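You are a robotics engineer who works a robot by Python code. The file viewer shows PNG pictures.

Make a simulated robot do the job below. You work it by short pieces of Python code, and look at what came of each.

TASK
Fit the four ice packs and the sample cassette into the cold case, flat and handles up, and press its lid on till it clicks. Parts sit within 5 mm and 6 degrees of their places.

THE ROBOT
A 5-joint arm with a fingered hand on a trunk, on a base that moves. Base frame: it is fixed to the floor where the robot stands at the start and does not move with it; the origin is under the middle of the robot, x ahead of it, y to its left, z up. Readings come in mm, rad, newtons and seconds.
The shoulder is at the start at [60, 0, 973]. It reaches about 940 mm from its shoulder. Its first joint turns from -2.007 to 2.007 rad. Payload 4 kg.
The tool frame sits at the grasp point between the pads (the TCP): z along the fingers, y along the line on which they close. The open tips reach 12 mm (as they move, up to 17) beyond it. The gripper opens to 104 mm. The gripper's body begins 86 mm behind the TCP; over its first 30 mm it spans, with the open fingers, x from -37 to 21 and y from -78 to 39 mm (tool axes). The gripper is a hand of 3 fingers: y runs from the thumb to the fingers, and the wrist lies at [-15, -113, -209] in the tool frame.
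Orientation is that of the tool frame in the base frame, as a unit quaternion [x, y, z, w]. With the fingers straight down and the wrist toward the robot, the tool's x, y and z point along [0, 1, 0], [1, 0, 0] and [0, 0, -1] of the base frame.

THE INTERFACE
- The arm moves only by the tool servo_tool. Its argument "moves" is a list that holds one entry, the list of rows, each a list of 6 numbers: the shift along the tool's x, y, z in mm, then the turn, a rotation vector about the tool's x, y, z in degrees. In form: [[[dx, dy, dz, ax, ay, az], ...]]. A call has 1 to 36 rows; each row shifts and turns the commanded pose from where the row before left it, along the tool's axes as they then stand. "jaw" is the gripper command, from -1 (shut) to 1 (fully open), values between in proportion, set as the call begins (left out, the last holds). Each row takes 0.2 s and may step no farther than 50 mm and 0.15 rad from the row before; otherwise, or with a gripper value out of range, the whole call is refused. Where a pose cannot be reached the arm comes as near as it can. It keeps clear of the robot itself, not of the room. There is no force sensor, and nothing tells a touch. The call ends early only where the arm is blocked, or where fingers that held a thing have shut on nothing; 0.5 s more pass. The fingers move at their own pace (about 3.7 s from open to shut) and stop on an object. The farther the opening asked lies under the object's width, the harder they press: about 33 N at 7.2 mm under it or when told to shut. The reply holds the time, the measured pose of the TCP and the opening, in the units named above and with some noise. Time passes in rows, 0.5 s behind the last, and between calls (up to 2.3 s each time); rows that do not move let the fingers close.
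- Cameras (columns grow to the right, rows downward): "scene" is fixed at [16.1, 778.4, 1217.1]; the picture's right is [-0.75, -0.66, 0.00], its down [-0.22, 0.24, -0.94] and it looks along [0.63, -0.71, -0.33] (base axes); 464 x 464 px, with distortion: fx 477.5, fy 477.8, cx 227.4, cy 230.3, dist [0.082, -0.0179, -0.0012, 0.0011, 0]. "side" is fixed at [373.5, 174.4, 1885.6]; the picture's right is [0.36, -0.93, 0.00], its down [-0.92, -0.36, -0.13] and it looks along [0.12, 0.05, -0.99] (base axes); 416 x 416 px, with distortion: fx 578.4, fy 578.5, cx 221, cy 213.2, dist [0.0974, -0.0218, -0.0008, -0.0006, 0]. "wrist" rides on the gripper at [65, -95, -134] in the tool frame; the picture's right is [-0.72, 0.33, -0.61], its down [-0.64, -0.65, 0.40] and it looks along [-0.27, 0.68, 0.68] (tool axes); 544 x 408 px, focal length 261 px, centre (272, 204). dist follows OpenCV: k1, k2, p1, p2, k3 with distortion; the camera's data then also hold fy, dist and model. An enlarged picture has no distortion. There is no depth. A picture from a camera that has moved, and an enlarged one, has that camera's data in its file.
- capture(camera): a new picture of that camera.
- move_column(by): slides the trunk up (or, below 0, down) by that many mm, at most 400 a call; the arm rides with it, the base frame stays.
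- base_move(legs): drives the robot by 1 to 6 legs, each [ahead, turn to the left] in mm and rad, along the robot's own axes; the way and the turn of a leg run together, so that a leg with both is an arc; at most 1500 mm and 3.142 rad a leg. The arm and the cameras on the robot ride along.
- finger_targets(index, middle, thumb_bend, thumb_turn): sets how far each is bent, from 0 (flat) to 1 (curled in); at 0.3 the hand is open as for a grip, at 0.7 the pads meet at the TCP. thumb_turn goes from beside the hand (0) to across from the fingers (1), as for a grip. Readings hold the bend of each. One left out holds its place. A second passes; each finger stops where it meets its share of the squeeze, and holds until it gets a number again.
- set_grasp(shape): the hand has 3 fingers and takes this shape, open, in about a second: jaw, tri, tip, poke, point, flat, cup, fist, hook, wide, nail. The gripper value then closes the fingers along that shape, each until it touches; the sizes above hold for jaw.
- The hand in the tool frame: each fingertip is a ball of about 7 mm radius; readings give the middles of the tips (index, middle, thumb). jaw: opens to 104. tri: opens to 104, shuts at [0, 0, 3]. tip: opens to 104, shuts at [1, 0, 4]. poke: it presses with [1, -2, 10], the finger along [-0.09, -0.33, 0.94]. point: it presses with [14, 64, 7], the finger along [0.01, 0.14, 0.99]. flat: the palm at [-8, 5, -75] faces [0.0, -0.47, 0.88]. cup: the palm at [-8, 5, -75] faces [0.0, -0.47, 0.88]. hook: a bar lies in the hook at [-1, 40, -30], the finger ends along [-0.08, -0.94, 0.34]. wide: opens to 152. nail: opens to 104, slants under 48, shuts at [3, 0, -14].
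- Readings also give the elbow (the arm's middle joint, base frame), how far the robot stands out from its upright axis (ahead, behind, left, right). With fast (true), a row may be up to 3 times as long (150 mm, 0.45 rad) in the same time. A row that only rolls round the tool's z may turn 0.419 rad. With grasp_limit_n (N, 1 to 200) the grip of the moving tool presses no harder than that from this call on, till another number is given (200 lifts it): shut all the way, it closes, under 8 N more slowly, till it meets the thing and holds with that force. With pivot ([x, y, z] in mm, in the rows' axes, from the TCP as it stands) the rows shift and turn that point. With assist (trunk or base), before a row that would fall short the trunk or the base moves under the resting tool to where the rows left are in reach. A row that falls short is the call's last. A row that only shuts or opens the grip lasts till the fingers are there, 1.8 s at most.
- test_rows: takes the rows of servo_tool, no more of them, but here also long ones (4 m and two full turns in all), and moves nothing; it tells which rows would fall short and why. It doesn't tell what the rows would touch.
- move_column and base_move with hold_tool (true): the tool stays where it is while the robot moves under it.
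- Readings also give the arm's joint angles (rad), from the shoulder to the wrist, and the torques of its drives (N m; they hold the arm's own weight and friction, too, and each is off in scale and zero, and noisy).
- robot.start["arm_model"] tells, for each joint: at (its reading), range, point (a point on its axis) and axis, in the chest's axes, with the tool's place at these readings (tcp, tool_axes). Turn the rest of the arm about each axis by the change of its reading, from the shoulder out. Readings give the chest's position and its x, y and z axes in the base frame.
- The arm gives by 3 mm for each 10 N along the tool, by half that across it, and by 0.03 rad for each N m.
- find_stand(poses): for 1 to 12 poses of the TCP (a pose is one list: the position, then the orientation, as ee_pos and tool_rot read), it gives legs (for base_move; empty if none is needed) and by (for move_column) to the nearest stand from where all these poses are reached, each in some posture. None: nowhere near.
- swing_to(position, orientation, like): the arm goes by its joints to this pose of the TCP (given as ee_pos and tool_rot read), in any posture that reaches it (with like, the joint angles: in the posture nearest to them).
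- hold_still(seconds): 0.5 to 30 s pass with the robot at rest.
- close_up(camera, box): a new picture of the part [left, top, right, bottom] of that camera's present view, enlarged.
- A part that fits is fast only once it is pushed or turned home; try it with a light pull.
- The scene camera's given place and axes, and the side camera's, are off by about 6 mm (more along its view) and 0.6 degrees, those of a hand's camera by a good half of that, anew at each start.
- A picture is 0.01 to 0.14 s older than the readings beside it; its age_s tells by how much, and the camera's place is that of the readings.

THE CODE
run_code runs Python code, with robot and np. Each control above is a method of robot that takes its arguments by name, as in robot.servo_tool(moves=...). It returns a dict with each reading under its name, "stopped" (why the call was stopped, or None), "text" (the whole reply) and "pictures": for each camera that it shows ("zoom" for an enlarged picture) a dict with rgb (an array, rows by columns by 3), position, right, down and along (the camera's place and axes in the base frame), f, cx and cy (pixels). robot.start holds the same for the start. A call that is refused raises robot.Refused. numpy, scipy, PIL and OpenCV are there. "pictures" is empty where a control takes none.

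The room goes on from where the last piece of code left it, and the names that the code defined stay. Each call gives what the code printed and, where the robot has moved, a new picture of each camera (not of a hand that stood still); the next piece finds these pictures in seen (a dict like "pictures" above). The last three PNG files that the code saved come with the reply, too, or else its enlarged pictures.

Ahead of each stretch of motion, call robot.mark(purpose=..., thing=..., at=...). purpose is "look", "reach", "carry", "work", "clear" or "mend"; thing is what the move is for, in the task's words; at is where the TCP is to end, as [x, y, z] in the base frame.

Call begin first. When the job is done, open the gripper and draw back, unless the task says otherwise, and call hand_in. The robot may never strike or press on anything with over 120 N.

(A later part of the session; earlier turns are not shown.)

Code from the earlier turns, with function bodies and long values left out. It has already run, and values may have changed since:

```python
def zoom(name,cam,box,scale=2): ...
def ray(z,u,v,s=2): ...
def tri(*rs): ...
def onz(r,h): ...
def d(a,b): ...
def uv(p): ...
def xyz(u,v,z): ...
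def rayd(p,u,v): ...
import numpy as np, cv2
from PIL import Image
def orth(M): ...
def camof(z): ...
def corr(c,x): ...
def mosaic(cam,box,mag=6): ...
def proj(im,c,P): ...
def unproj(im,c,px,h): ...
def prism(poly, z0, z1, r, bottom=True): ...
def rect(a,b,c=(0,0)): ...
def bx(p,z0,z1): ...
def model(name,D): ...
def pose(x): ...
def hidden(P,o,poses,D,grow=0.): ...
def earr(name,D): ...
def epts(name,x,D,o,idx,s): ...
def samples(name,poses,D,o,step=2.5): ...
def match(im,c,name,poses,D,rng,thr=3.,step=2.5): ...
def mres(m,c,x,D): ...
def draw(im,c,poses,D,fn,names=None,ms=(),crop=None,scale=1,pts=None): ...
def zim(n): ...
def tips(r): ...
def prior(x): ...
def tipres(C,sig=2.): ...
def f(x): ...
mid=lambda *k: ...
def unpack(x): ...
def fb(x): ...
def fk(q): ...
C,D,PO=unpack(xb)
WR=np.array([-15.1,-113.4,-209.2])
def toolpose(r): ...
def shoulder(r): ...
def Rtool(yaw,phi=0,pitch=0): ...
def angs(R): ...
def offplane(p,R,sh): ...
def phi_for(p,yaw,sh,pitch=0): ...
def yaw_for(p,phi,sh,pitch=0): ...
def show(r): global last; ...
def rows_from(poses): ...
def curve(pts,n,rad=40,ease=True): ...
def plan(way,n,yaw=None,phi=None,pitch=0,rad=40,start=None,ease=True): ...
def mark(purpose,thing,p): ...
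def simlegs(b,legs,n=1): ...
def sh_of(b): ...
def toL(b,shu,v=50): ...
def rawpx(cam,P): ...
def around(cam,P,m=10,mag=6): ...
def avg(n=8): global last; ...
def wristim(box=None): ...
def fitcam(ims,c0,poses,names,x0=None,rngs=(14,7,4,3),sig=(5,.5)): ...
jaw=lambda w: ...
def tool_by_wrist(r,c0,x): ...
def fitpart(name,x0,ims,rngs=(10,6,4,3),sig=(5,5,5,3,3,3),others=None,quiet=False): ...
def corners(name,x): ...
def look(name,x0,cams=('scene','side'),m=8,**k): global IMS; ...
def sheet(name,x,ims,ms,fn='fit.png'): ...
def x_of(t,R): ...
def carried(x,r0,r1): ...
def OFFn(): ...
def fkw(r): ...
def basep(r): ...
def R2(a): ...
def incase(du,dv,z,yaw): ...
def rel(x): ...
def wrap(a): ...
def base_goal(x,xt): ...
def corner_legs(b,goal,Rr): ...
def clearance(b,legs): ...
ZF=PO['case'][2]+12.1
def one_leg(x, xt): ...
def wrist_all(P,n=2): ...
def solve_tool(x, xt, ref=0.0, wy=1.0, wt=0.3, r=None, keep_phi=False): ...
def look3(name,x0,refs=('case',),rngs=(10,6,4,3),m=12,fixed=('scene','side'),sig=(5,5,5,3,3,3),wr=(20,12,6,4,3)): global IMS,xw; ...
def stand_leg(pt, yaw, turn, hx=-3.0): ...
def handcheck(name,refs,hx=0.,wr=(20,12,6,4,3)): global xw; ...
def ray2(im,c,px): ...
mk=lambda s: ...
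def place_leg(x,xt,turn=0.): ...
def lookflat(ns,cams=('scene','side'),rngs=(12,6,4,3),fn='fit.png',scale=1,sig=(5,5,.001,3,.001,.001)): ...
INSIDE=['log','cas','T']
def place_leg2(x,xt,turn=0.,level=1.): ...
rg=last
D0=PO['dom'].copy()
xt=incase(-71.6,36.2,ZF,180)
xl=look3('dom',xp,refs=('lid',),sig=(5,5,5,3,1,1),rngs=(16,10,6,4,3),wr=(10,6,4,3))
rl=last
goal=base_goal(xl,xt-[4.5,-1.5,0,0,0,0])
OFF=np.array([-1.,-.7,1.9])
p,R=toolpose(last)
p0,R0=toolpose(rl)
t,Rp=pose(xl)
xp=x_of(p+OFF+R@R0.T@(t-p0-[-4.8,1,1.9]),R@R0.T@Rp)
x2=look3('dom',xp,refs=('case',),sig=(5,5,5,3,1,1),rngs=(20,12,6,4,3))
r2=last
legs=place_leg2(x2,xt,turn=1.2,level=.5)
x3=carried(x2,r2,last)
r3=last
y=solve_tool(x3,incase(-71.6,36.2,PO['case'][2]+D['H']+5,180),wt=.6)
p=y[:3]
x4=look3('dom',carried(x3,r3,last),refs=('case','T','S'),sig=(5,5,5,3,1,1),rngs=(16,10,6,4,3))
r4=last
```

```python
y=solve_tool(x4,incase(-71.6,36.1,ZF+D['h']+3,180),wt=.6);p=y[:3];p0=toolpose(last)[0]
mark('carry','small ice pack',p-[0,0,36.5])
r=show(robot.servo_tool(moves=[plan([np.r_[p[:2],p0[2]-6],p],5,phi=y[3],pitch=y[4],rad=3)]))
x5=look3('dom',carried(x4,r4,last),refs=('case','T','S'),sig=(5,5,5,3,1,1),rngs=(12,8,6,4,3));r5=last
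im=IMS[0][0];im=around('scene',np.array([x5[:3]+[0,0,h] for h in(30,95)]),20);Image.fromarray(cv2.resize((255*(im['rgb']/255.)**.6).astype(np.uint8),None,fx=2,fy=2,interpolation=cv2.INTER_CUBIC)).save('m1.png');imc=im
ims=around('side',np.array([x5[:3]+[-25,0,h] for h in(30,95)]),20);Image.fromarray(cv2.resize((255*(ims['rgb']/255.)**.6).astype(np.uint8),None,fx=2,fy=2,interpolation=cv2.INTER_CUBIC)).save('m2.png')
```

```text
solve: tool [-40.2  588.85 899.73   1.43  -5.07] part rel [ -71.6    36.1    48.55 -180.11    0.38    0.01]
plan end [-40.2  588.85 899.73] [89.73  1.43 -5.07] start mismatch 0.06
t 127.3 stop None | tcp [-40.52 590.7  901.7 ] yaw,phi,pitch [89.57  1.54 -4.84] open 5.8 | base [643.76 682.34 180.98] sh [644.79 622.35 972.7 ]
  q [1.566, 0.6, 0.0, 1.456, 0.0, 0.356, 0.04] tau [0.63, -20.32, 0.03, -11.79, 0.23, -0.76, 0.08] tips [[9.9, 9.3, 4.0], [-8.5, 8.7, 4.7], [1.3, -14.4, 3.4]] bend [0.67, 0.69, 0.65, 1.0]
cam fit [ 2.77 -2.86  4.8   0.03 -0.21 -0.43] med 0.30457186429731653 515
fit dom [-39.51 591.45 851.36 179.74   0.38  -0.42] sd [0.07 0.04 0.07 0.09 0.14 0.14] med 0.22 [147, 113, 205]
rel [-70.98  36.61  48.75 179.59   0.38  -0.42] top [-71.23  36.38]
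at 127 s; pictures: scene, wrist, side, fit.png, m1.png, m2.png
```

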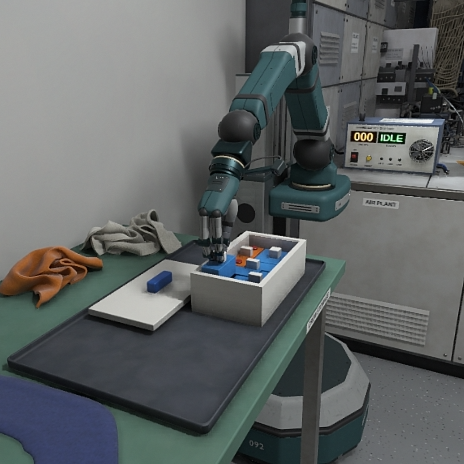

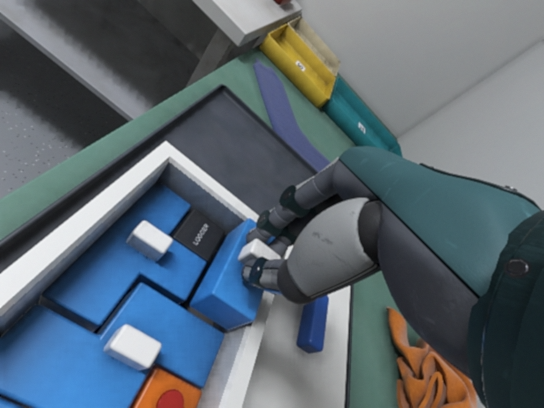

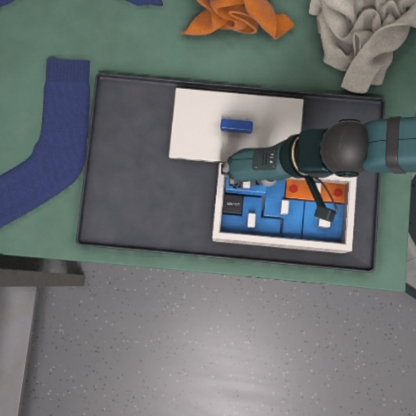

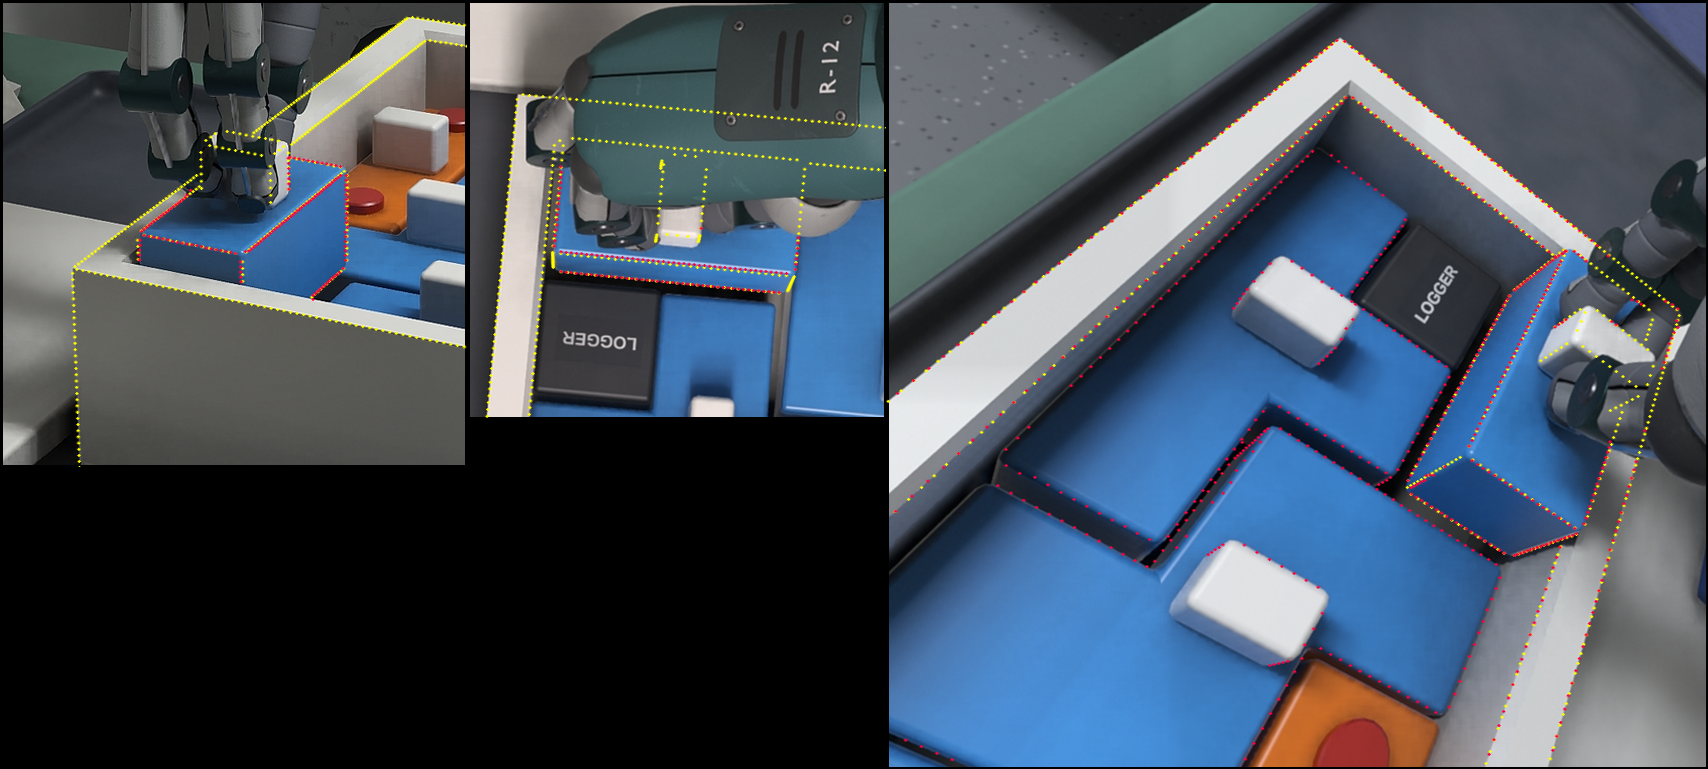

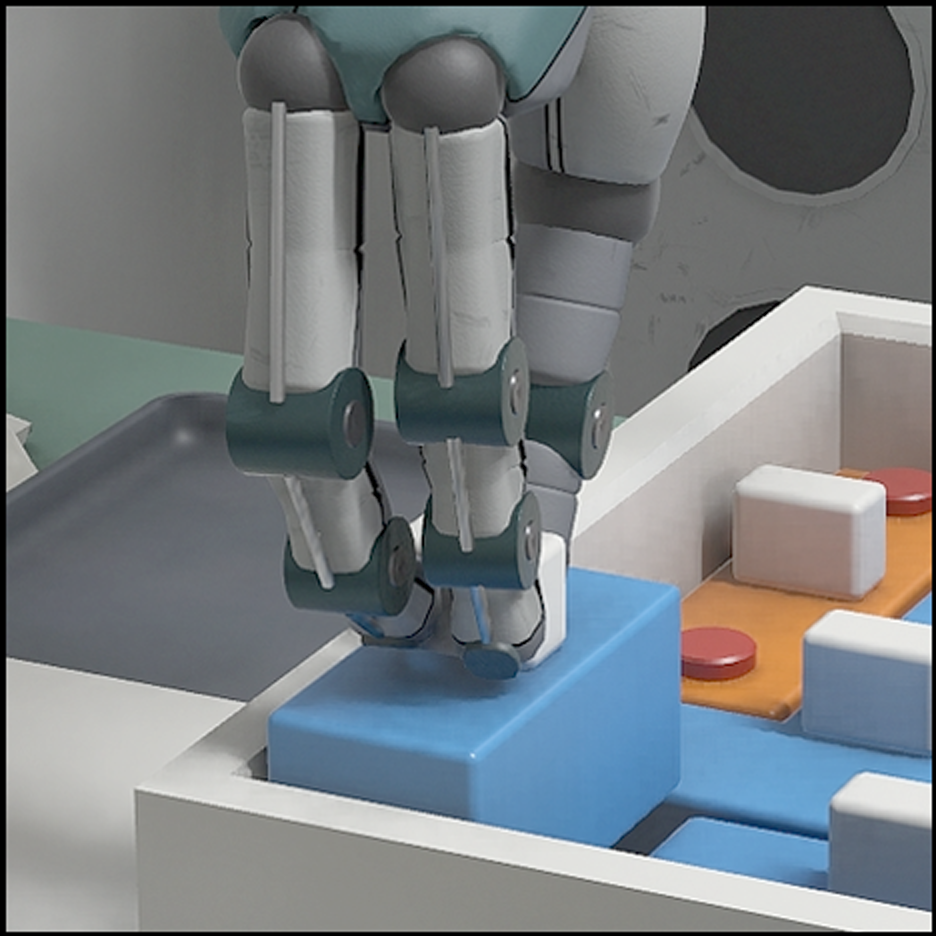

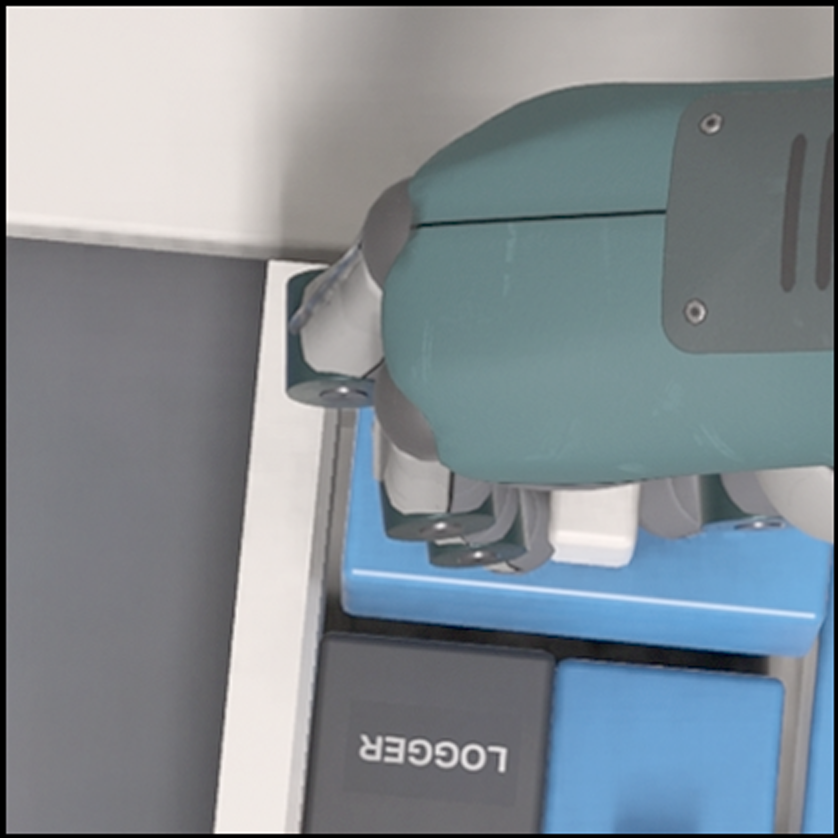

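```python
top=x5[2]+D['h']
pp,e=tri(ray2(imc,C['scene'],np.array((353,424))/2),ray2(ims,C['side'],np.array((341,392))/2));print('mPIP face',rel(np.r_[pp,0,0,0])[:2],pp[2]-top,e)
o,d=ray2(imc,C['scene'],np.array((398,566))/2)
for du in(9,12,15):
    q=o+d*(pp[0]+du-o[0])/d[0];print('mDIP face',rel(np.r_[q,0,0,0])[:2],q[2]-top,np.linalg.norm(q-pp))
for n,a,b in[('iPIP',(518,392),(440,526)),('iDIP',(531,542),(478,555))]:
    q,e=tri(ray2(imc,C['scene'],np.array(a)/2),ray2(ims,C['side'],np.array(b)/2));print(n,rel(np.r_[q,0,0,0])[:2],q[2]-top,e)
```

```text
mPIP face [-108.43   37.08] 48.86359235636769 [np.float64(0.13239627160412254), np.float64(0.1323962716043034)]
mDIP face [-99.44  34.92] 24.252883934468855 26.29230718716401
mDIP face [-96.43  36.51] 22.87720404430081 28.628545083279718
mDIP face [-93.43  38.09] 21.50152415413288 31.22144187671093
iPIP [-92.93  18.88] 51.31781432123569 [np.float64(0.29922631710583264), np.float64(0.29922631710590253)]
iDIP [-87.1   19.84] 26.05277932048932 [np.float64(0.1997037254707303), np.float64(0.1997037254705744)]
at 127 s; pictures: none, as the robot has not moved
```

```python
p,R=toolpose(last);a=angs(R)
mark('carry','small ice pack',p+[-.4,-.4,-36.6])
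r=show(robot.servo_tool(moves=[plan([p+[-.5,-.4,-2],p+[-.5,-.4,-9]],2,phi=a[1],pitch=a[2],ease=False,rad=1)]))
x6=look3('dom',carried(x5,r5,last),refs=('case','T','S'),sig=(5,5,5,3,1,1),rngs=(12,8,6,4,3));r6=last
q=rel(x6)
if q[2]<41.5 and abs(q[4])<2 and abs(q[5])<1.5:
    p,R=toolpose(last);a=angs(R)
    r=show(robot.servo_tool(moves=[plan([p+[.5*(-71.3-q[0]),.5*(36.1-q[1]),12.2-q[2]]],5,phi=a[1],pitch=a[2])]))
    x7=look3('dom',carried(x6,r6,last),refs=('case','T','S'),sig=(5,5,5,3,1,1),rngs=(8,6,4,3))
```

```text
plan end [-41.02 590.3  892.7 ] [89.45  1.54 -4.84] start mismatch -0.15
t 128.0 stop None | tcp [-40.66 589.49 892.5 ] yaw,phi,pitch [89.57  1.54 -4.84] open 5.8 | base [643.79 682.44 180.98] sh [644.81 622.45 972.7 ]
  q [1.566, 0.611, 0.0, 1.461, 0.0, 0.337, 0.038] tau [0.49, -20.33, -0.01, -12.02, 0.21, -0.77, 0.1] tips [[9.9, 9.3, 4.0], [-8.5, 8.7, 4.7], [1.3, -14.4, 3.4]] bend [0.67, 0.69, 0.65, 1.0]
cam fit [ 3.11 -3.08  3.73  0.06 -0.23 -0.33] med 0.3132860453950792 515
fit dom [-40.25 591.47 842.92 179.73   0.26  -0.19] sd [0.09 0.04 0.08 0.09 0.14 0.15] med 0.22 [123, 113, 189]
rel [-71.72  36.63  40.3  179.58   0.26  -0.19] top [-71.83  36.48]
plan end [-40.45 589.23 864.4 ] [89.55  1.54 -4.84] start mismatch -0.04
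t 129.4 stop None | tcp [-38.58 587.65 864.2 ] yaw,phi,pitch [89.57  1.54 -4.84] open 5.8 | base [643.89 682.41 180.98] sh [644.91 622.42 972.7 ]
  q [1.564, 0.644, 0.0, 1.492, 0.0, 0.274, 0.04] tau [0.74, -19.67, -0.05, -11.32, 0.19, -0.65, 0.09] tips [[9.9, 9.3, 4.0], [-8.5, 8.7, 4.7], [1.3, -14.4, 3.4]] bend [0.67, 0.69, 0.65, 1.0]
cam fit [ 2.22 -4.44  5.73  0.05 -0.2  -0.3 ] med 0.21482382742886807 512
fit dom [-38.88 590.44 814.68 178.97   0.28  -0.41] sd [0.14 0.28 0.14 0.3  0.43 0.25] med 0.14 [36, 64, 98]
rel [-70.36  35.6   12.06 178.82   0.28  -0.41] top [-70.6   35.44]
at 129 s; pictures: scene, wrist, side, fit.png
```

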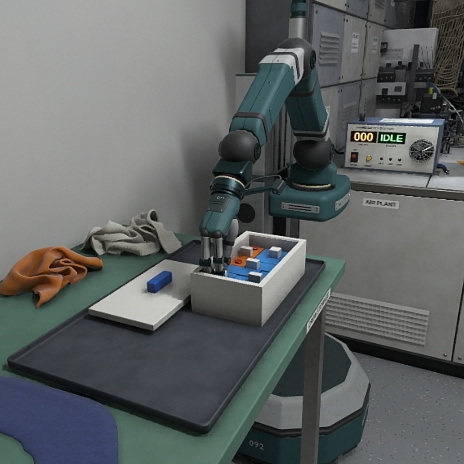

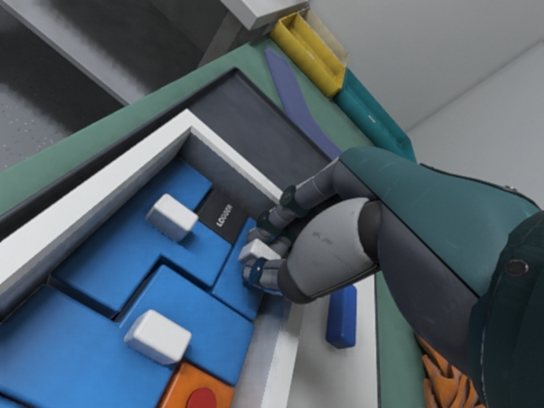

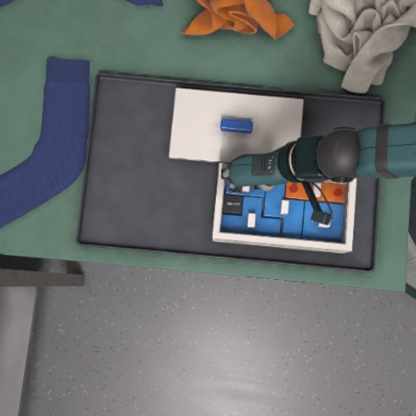

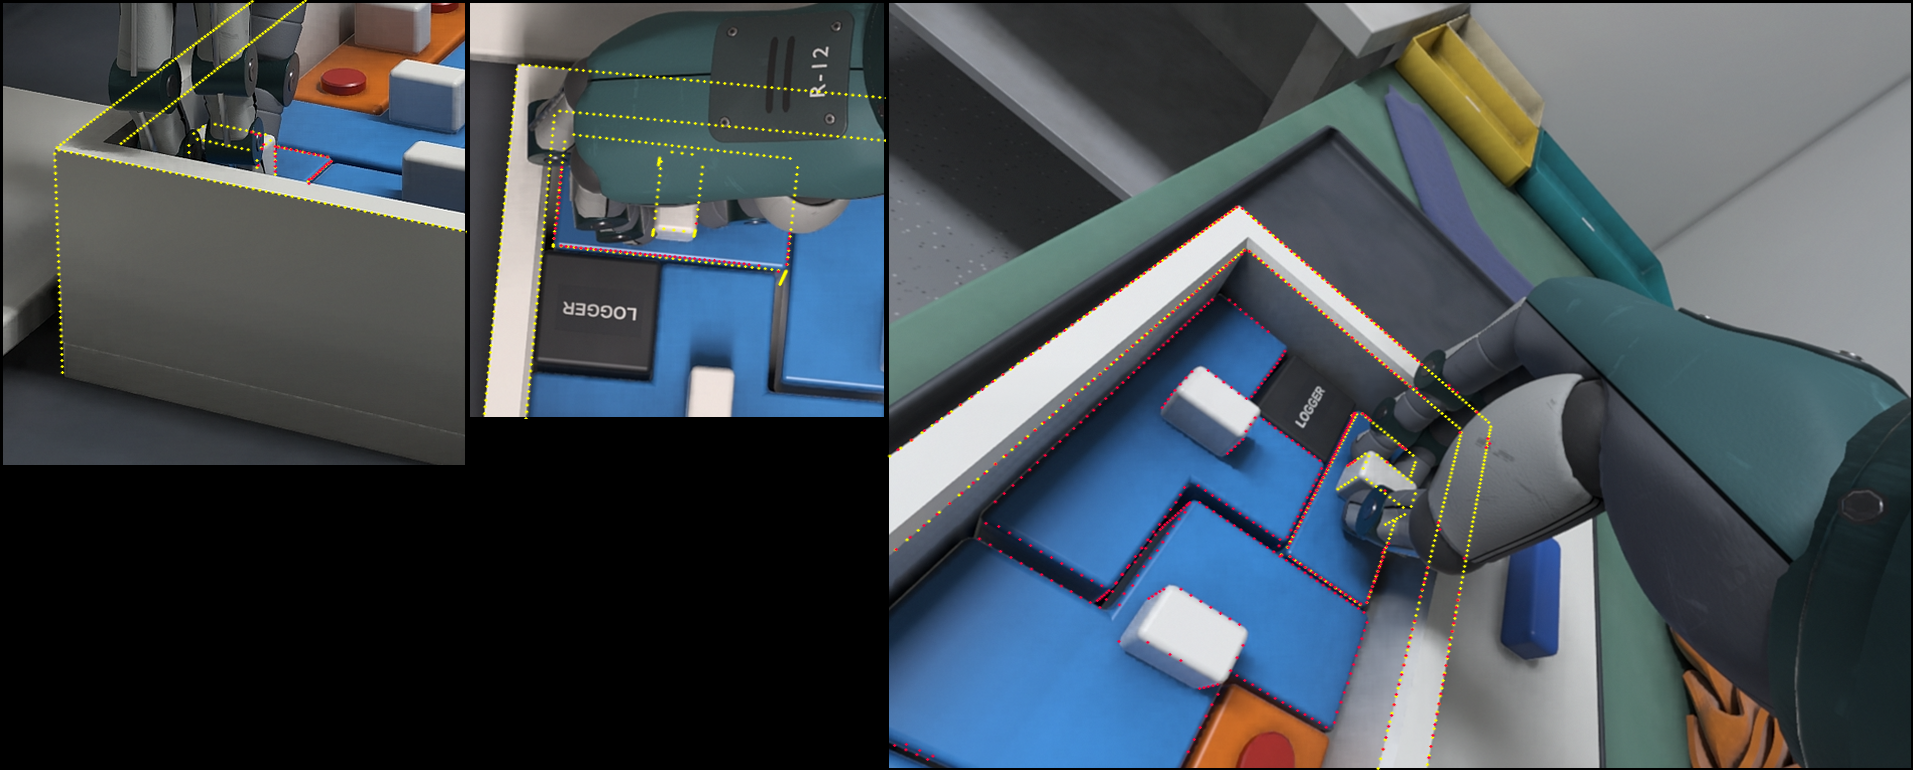

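```python
p,R=toolpose(last);a=angs(R)
mark('clear','small ice pack',p+[0,0,45])
r=show(robot.servo_tool(moves=[[[0]*6]],jaw=jaw(17)))
p,R=toolpose(last);a=angs(R)
r=show(robot.servo_tool(moves=[plan([p+[1,0,5],p+[1,0,44]],4,phi=a[1]-1,pitch=a[2],rad=2)]))
PO['dom']=incase(-71,35.8,ZF,179.2);INSIDE.append('dom')
OFF=np.array([-1.,.5,1.9])
ph=phi_for(np.r_[PO['lid'][:2],840]-OFF,90.4,shoulder(last));Rg=Rtool(90.13,ph);print(ph)
GL=PO['lid'][:3]+[0,0,D['l1']+11]-Rg@[-1.6,.8,7.5]
g=GL+[0,0,28]-OFF
mark('reach','lid',GL-OFF)
p,R=toolpose(last)
r=show(robot.servo_tool(moves=[plan([np.r_[g[:2],p[2]+3],g],11,yaw=90.4,pitch=0,rad=25)],jaw=jaw(76)))
pv,Rv=handcheck('lid',['case'])
IM=lookflat(['case','T','cas','O','S','dom'],fn='m1.png',rngs=(8,5,4,3))
```

```text
t 130.7 stop None | tcp [-38.24 589.22 864.9 ] yaw,phi,pitch [89.57  1.54 -4.84] open 16.9 | base [644.11 682.45 180.98] sh [645.13 622.46 972.71]
  q [1.564, 0.644, 0.0, 1.492, 0.0, 0.274, 0.04] tau [0.28, -20.04, 0.15, -11.06, 0.24, -0.91, 0.1] tips [[8.4, 14.6, 4.4], [-8.1, 13.4, 2.8], [0.1, -19.9, 2.9]] bend [0.63, 0.66, 0.61, 1.0]
plan end [-37.24 589.22 908.9 ] [90.83  0.54 -4.84] start mismatch -0.01
t 132.0 stop None | tcp [-38.86 588.88 908.7 ] yaw,phi,pitch [90.77  0.66 -4.97] open 18.7 | base [643.86 682.31 180.98] sh [644.88 622.32 972.7 ]
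  q [1.562, 0.59, 0.0, 1.449, 0.0, 0.37, 0.016] tau [1.0, -19.2, 0.06, -11.4, 0.24, -0.6, 0.08] tips [[9.2, 15.7, 4.4], [-8.5, 16.0, 3.7], [-0.7, -17.1, 2.7]] bend [0.63, 0.63, 0.62, 1.0]
-5.755059704006885
plan end [-64.19 700.28 866.12] [90.4  -5.63 -0.  ] start mismatch -0.08
t 134.6 stop None | tcp [-65.99 701.31 866.3 ] yaw,phi,pitch [90.45 -5.7  -0.22] open 76.2 | base [643.79 682.44 180.98] sh [644.81 622.45 972.7 ]
  q [1.71, 0.771, 0.0, 1.232, 0.0, 0.483, -0.164] tau [0.34, -21.72, -0.11, -11.52, 0.23, -0.62, 0.14] tips [[9.1, 44.4, 4.2], [-8.2, 44.4, 3.9], [0.3, -46.9, 4.0]] bend [0.41, 0.41, 0.41, 0.99]
cam fit [ 2.8  -3.2   3.95  0.25 -0.18 -0.46] med 0.16357070068616564 420
tool by wrist [-66.94 700.94 867.19] [90.11 -5.91 -0.06] OFF [-0.94 -0.38  0.89] handle foot in tool [ 2.51 -0.99 45.45]
case [ 31.54 555.02 802.62   0.15   0.     0.  ] moved [-0.02 -0.    0.    0.  ]
T [-24.17 526.68 814.72   0.48   0.    -0.  ] rel [-55.79 -28.19  12.1    0.33   0.    -0.  ] [66, 161]
cas [ 87.   592.62 814.72 180.15  -0.    -0.  ] rel [ 55.56  37.45  12.1  180.    -0.    -0.  ] [132, 206]
O [104.88 537.51 814.72  -0.17   0.    -0.  ] rel [ 73.29 -17.71  12.1   -0.32   0.    -0.  ] [93, 155]
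S [ 32.71 556.03 814.72  -0.23  -0.    -0.  ] rel [ 1.17  1.   12.1  -0.38 -0.   -0.  ] [134, 240]
dom [-39.34 590.54 814.72 179.91   0.    -0.  ] rel [-70.8   35.7   12.1  179.76   0.    -0.  ] [36, 157]
at 135 s; pictures: scene, wrist, side, fit.png, m1.png
```

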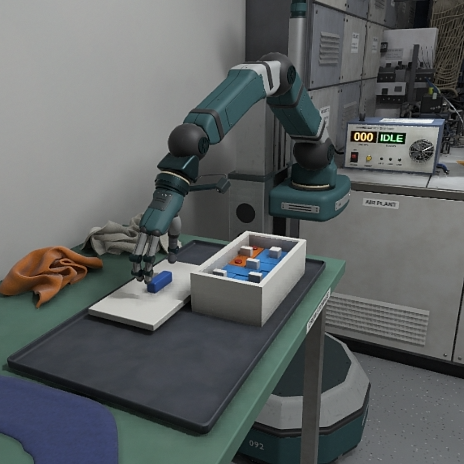

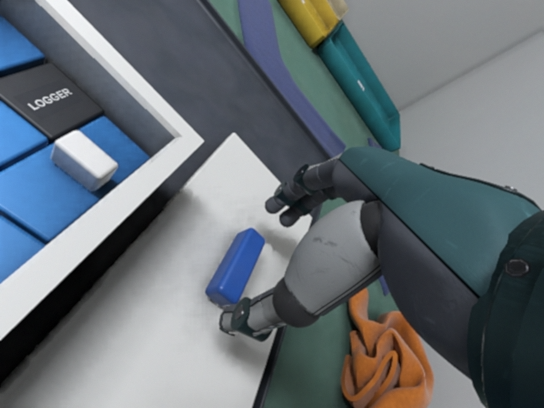

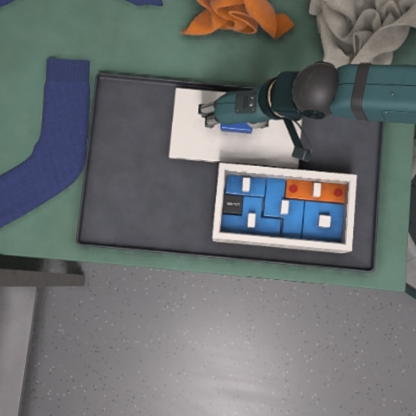

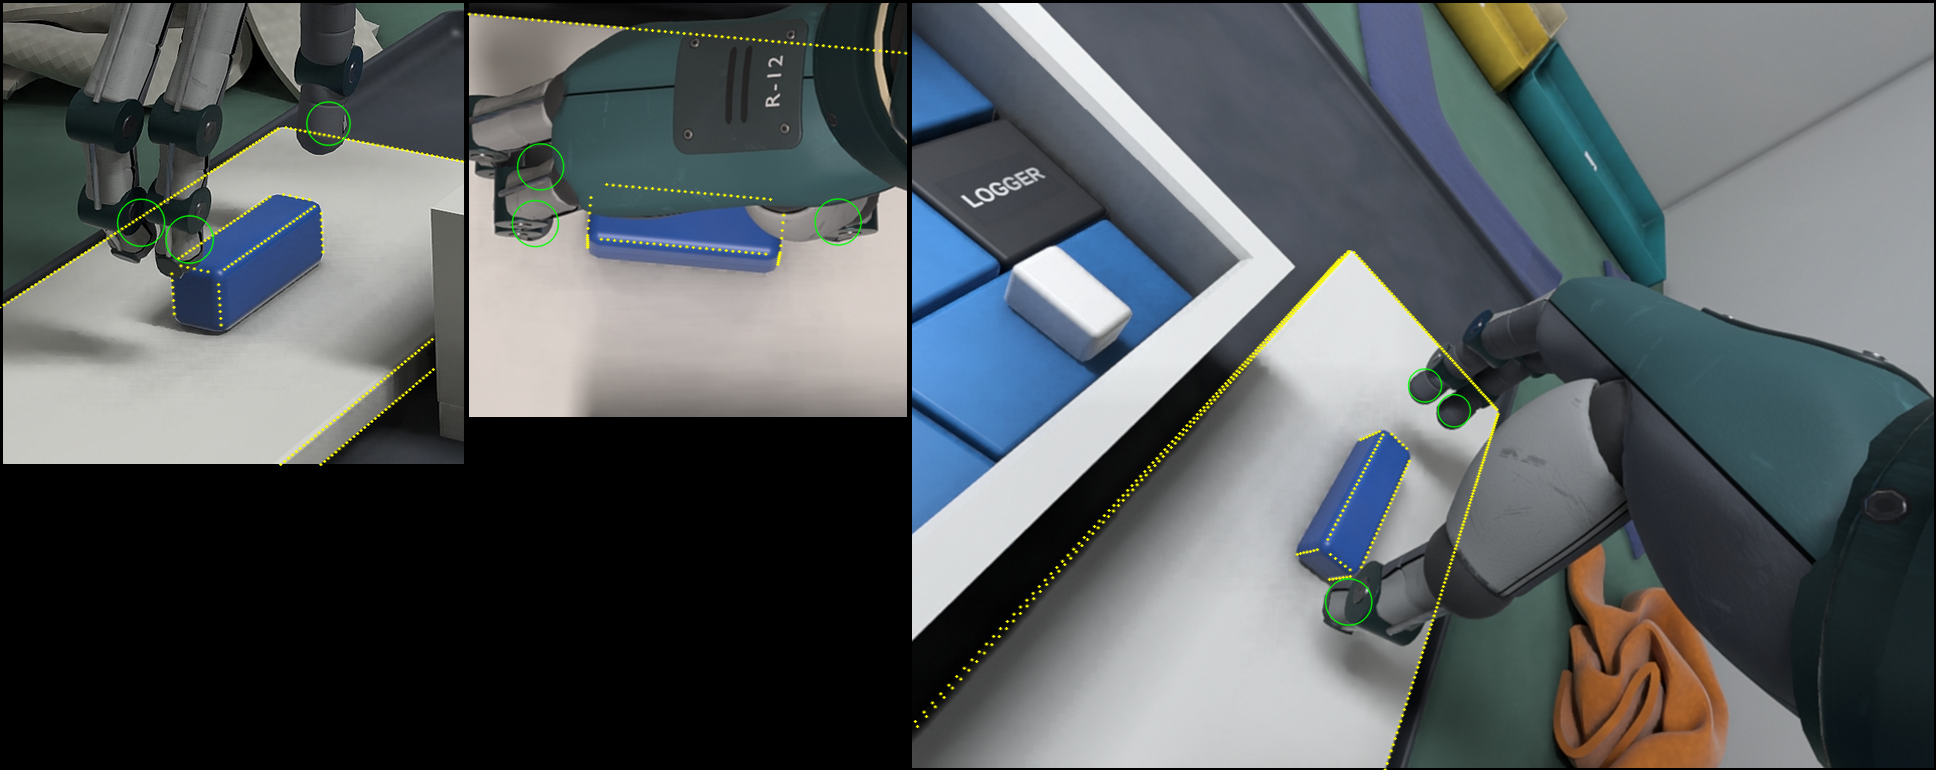

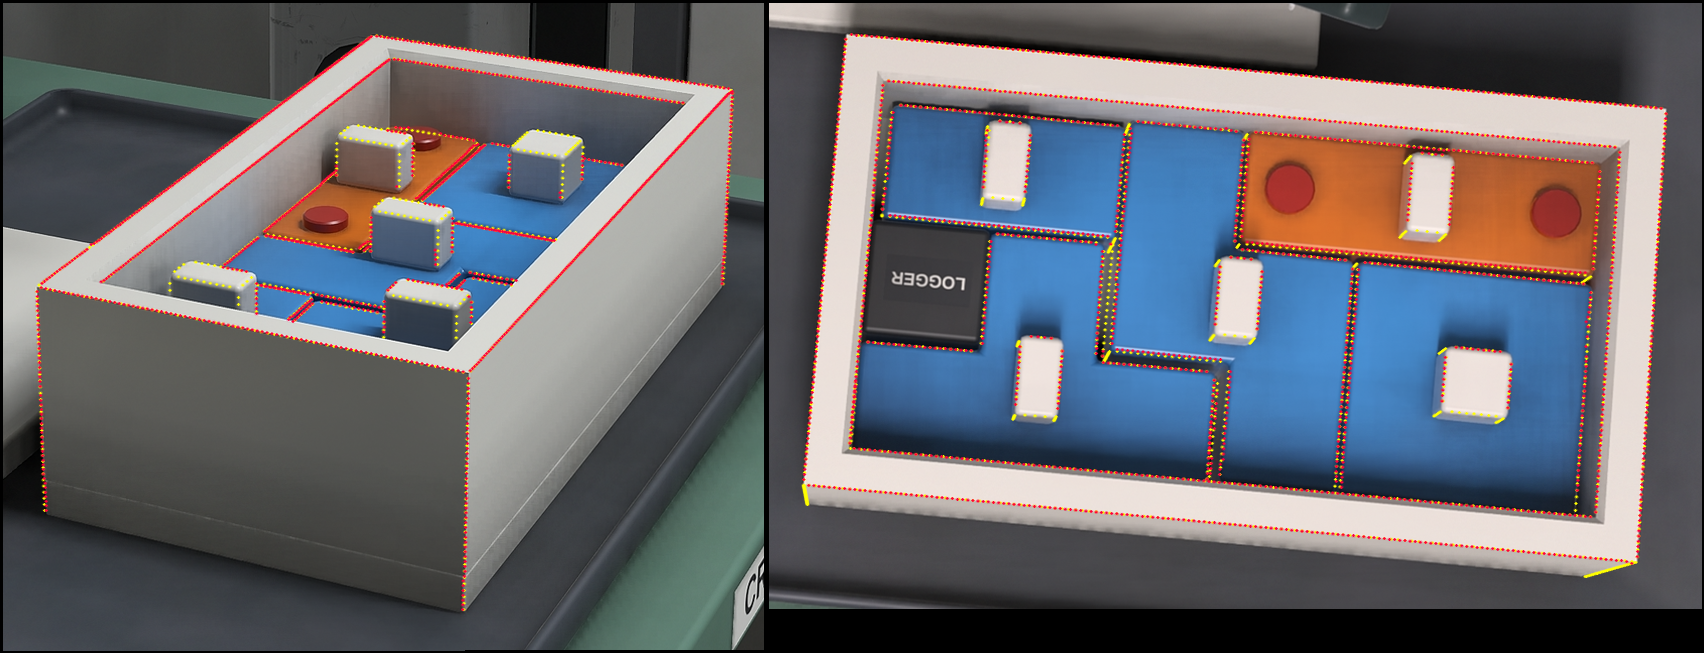

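```python
GL=PO['lid'][:3]+[0,0,D['l1']+11]-Rg@[-1.4,.6,7.5]
p,R=toolpose(last);a=angs(R);g=p+GL-pv;print(GL-pv)
mark('reach','lid',g)
r=show(robot.servo_tool(moves=[plan([g],4,phi=a[1],pitch=a[2])]))
r=show(robot.servo_tool(moves=[[[0]*6]],jaw=-1,grasp_limit_n=18));rg=last
L0=PO['lid'].copy()
xg=look3('lid',L0,refs=('case','dom'),sig=(5,5,5,3,1,1),rngs=(14,8,4,3),wr=(10,6,4,3),m=6);print(L0)
```

```text
[  1.54   0.04 -27.15]
plan end [-64.45 701.35 839.15] [90.39 -5.7  -0.22] start mismatch -0.04
t 135.9 stop None | tcp [-62.77 701.33 839.8 ] yaw,phi,pitch [90.34 -5.71 -0.23] open 76.2 | base [643.79 682.44 180.98] sh [644.81 622.45 972.7 ]
  q [1.712, 0.796, 0.0, 1.265, 0.0, 0.422, -0.164] tau [0.99, -21.86, -0.15, -11.33, 0.25, -0.52, 0.09] tips [[9.1, 44.4, 4.2], [-8.2, 44.4, 3.9], [0.3, -46.9, 4.0]] bend [0.41, 0.41, 0.41, 0.99]
t 137.4 stop None | tcp [-62.67 701.3  839.5 ] yaw,phi,pitch [90.34 -5.71 -0.23] open 53.7 | base [643.89 682.41 180.98] sh [644.91 622.42 972.7 ]
  q [1.712, 0.798, 0.0, 1.265, 0.0, 0.424, -0.164] tau [0.43, -22.84, 0.21, -11.43, 0.25, -0.72, 0.11] tips [[8.2, 33.8, 4.1], [-8.7, 33.3, 3.7], [-0.2, -34.4, 3.4]] bend [0.49, 0.49, 0.49, 1.0]
cam fit [ 1.74 -3.58  2.64  0.01  0.04 -0.52] med 0.159860416066582 195
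fit lid [-65.34 703.13 802.71   0.04  -0.02  -0.03] sd [0.03 0.04 0.03 0.02 0.03 0.02] med 0.24 [587, 464, 335]
rel [-96.49 148.36   0.1   -0.11  -0.02  -0.03] top [-96.51 148.37]
[-66.   703.12 802.62   0.13]
at 137 s; pictures: scene, wrist, side
```

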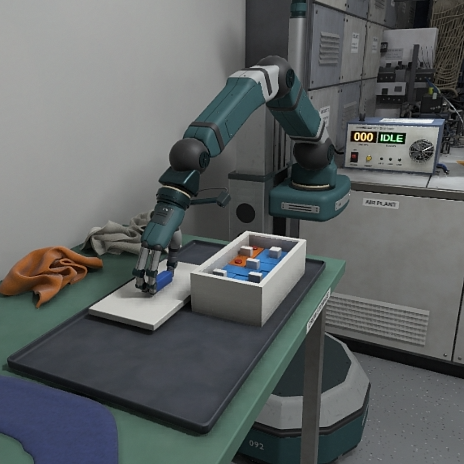

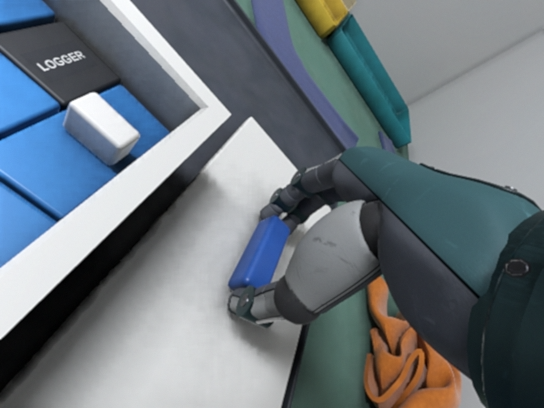

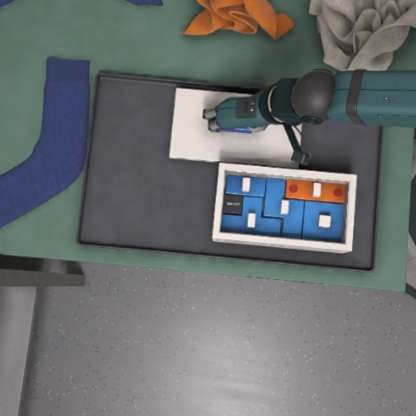

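```python
p,R=toolpose(last);a=angs(R)
ZL=PO['case'][2]+D['H']-D['l0']
xt=incase(0,0,ZL,0)
d_=shoulder(last)-(p+R@WR);d_[2]=0;d_/=np.linalg.norm(d_)
mark('carry','lid',xt[:3]+[0,0,37])
r=show(robot.servo_tool(moves=[plan([p+[0,0,98],p+[0,0,100]+96*d_],10,phi=a[1],pitch=a[2],rad=20)]))
xp=carried(xg,rg,last);print(xp)
xl=look3('lid',xp,refs=('case','dom','T'),sig=(5,5,5,3,2,2),rngs=(22,14,8,4,3),m=6);rl=last
im=Image.open('fit.png');im.resize((im.width*2//3,im.height*2//3),Image.LANCZOS).save('fit.png')
legs=place_leg2(xl,xt);clearance(basep(last),legs)
```

```text
plan end [ 32.6  689.45 939.5 ] [90.38 -5.71 -0.23] start mismatch 0.04
t 139.9 stop None | tcp [ 32.35 688.48 939.2 ] yaw,phi,pitch [90.34 -5.71 -0.23] open 51.7 | base [643.67 682.37 180.98] sh [644.69 622.38 972.7 ]
  q [1.71, 0.401, 0.0, 1.623, 0.0, 0.461, -0.164] tau [0.43, -17.55, 0.09, -12.39, 0.24, -0.66, 0.13] tips [[8.2, 33.8, 4.1], [-8.3, 33.6, 4.4], [1.2, -35.2, 2.8]] bend [0.49, 0.49, 0.54, 0.99]
[ 29.68 690.3  902.41   0.04  -0.02  -0.03]
cam fit [ 2.88 -3.88  4.65  0.14 -0.07 -0.36] med 0.18948037153104783 617
fit lid [ 31.15 689.93 904.13  -0.52   0.74  -0.16] sd [0.03 0.02 0.02 0.01 0.02 0.01] med 0.22 [818, 596, 438]
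rel [ -0.04 134.91 101.51  -0.67   0.74  -0.16] top [ -0.14 134.47]
leg 115.9 tool [91.14 -4.97 -0.4 ]
table 365.0 wall 361.0 umin 644.0 vmin 566.0 end [645.64 566.46 180.98]
at 140 s; pictures: scene, wrist, side, fit.png
```

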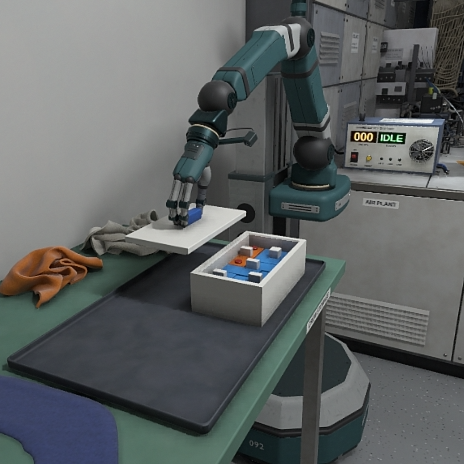

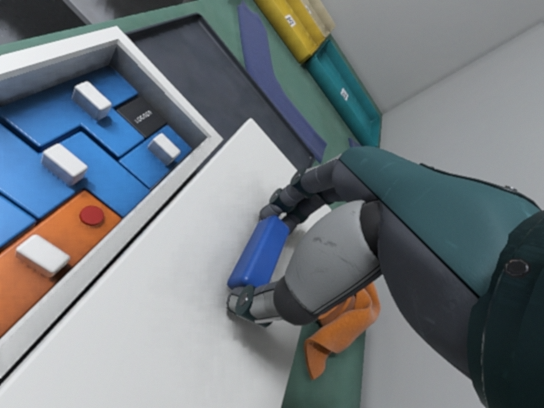

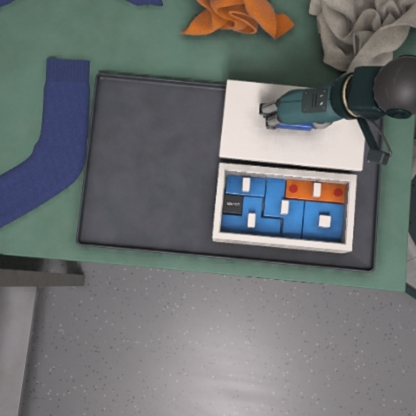

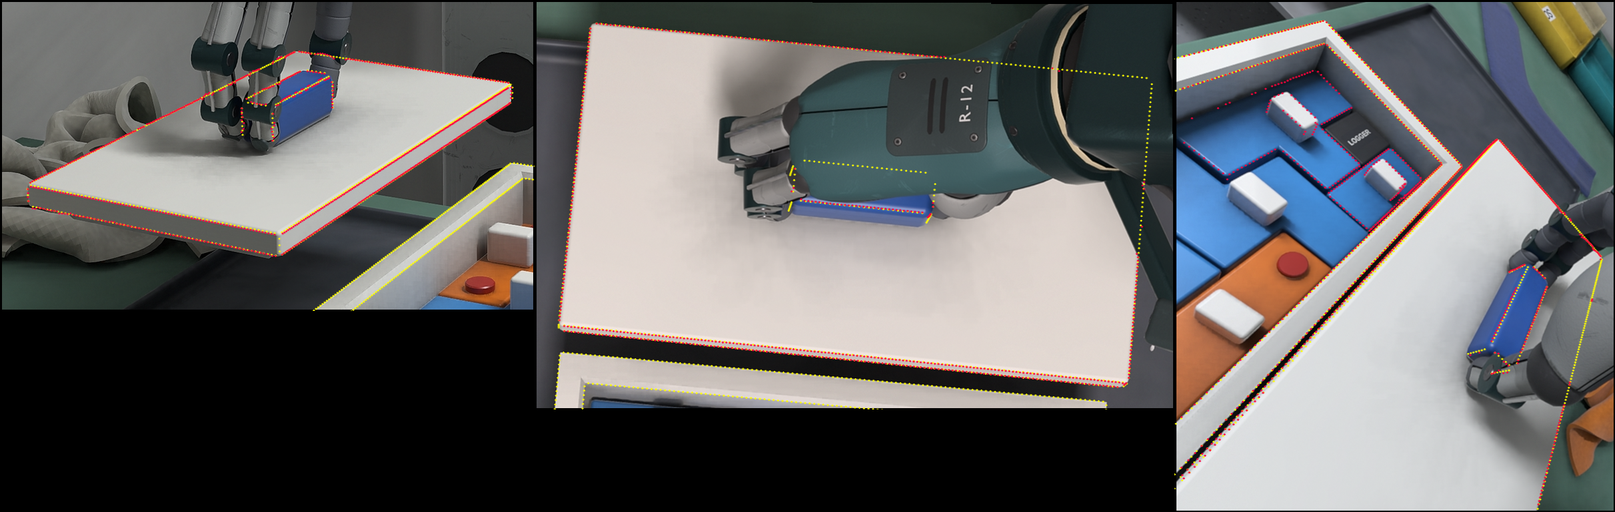

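```python
legs=place_leg2(xl,xt,turn=1.5)
mark('carry','lid',xt[:3]+[0,0,37])
r=show(robot.base_move(legs=legs))
x3=carried(xl,rl,last);r3=last
y=solve_tool(x3,incase(0,0,PO['case'][2]+D['H']+5,0),wt=.5);p=y[:3]
r=show(robot.servo_tool(moves=[plan([p],4,phi=y[3],pitch=y[4])]))
def looklid(x0,rngs=(16,10,6,4,3)):
    global IMS
    PO['lid']=x0;P_=np.r_[corners('lid',x0),corners('case',PO['case'])]
    IMS=[(around(k,P_,5),C[k]) for k in('scene','side')]
    x,ms=fitpart('lid',x0,IMS,rngs=rngs,sig=(5,5,5,3,2,2));PO['lid']=x;sheet('lid',x,IMS,ms)
    q=rel(x);print('rel',q,'above home',round(x[2]-ZL,2));return x
x4=looklid(carried(x3,r3,last));r4=last
```

```text
leg 116.3 tool [91.14 -4.97 -0.4 ]
t 141.1 stop None | tcp [ 34.69 559.81 940.6 ] yaw,phi,pitch [91.85 -5.73 -0.27] open 51.6 | base [646.96 568.72 182.38] sh [649.45 508.77 972.45]
  q [1.712, 0.401, 0.0, 1.621, 0.0, 0.463, -0.164] tau [-0.53, -17.56, 0.11, -12.42, 0.22, -0.68, 0.15] tips [[8.2, 33.8, 4.1], [-8.3, 33.6, 4.4], [1.2, -35.2, 2.8]] bend [0.49, 0.49, 0.54, 1.0]
solve: tool [ 32.87 554.18 917.03  -4.78  -0.42] part rel [ 0.    0.   79.33  0.03 -0.19  0.02]
plan end [ 32.87 554.18 917.03] [91.09 -4.78 -0.42] start mismatch 0.05
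t 142.4 stop None | tcp [ 32.8  553.91 916.  ] yaw,phi,pitch [91.38 -5.04 -0.39] open 51.6 | base [647.01 568.18 182.41] sh [649.53 508.24 972.4 ]
  q [1.703, 0.429, 0.0, 1.649, 0.0, 0.405, -0.145] tau [0.37, -18.67, 0.06, -11.81, 0.26, -0.68, 0.11] tips [[8.2, 33.8, 4.1], [-8.3, 33.6, 4.4], [1.2, -35.2, 2.8]] bend [0.49, 0.49, 0.54, 1.0]
fit lid [ 32.2  555.04 880.52   0.58   0.11   0.02] sd [0.03 0.03 0.03 0.02 0.02 0.02] med 0.27 [747, 557]
rel [ 0.66  0.02 77.9   0.43  0.11  0.02] above home 11.81
at 142 s; pictures: scene, wrist, side, fit.png
```

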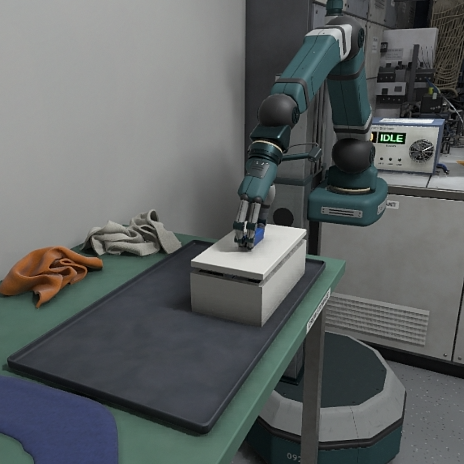

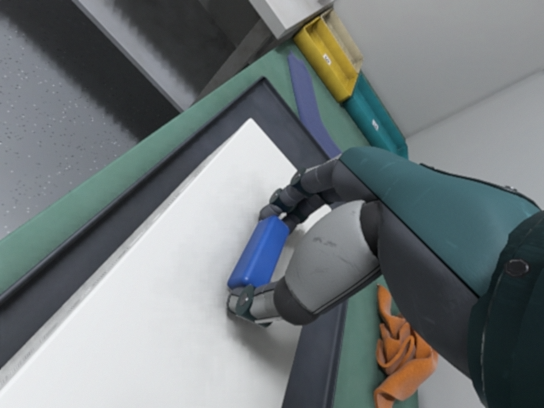

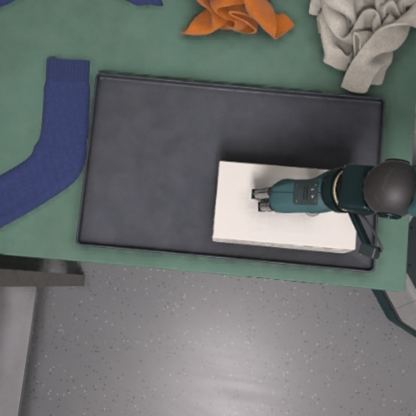

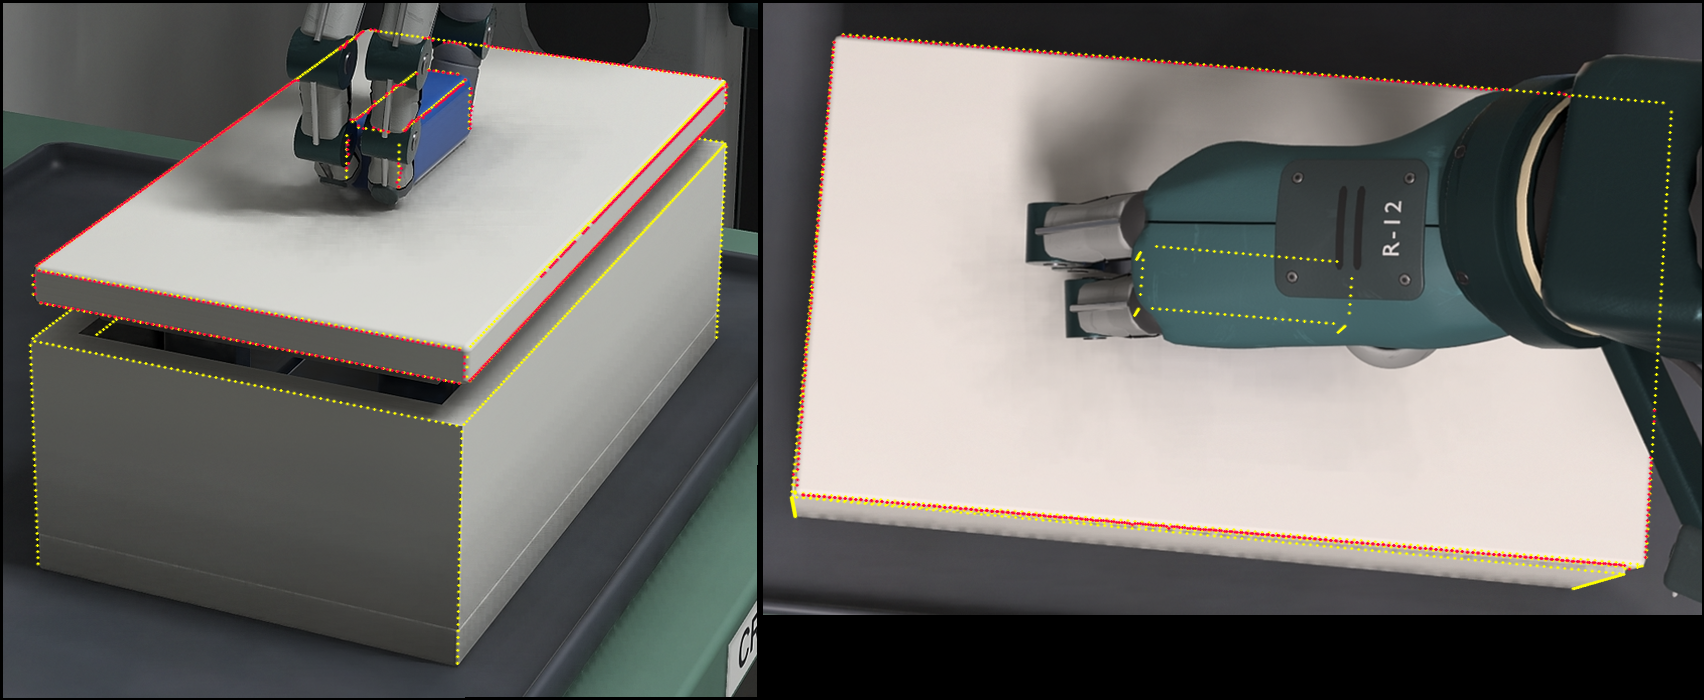

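```python
y=solve_tool(x4,incase(-.2,0,ZL+1,0),wt=.5);p=y[:3];p0=toolpose(last)[0]
mark('carry','lid',p)
r=show(robot.servo_tool(moves=[plan([np.r_[p[:2],p0[2]-3],p],4,phi=y[3],pitch=y[4],rad=1,ease=False)]))
x0=incase(0,0,ZL+2,0)
x5=looklid(x0,rngs=(10,6,4,3));r5=last
```

```text
solve: tool [ 31.94 554.07 905.19  -4.76  -0.4 ] part rel [-0.2   0.   67.09  0.03 -0.17  0.02]
plan end [ 31.94 554.07 905.19] [91.04 -4.76 -0.4 ] start mismatch 0.06
t 143.6 stop None | tcp [ 32.75 555.17 905.1 ] yaw,phi,pitch [90.57 -4.59 -0.49] open 51.6 | base [646.74 567.22 182.41] sh [649.26 507.27 972.19]
  q [1.705, 0.443, 0.0, 1.658, 0.0, 0.382, -0.131] tau [1.4, -17.43, 0.09, -11.42, 0.21, -0.51, 0.06] tips [[8.2, 33.8, 4.1], [-8.3, 33.6, 4.4], [0.9, -35.3, 3.1]] bend [0.49, 0.49, 0.53, 1.0]
fit lid [ 31.78 555.6  870.61   0.33  -0.12  -0.03] sd [0.03 0.03 0.03 0.02 0.02 0.02] med 0.24 [663, 558]
rel [ 0.24  0.57 67.99  0.18 -0.12 -0.03] above home 1.9
at 144 s; pictures: scene, wrist, side, fit.png
```

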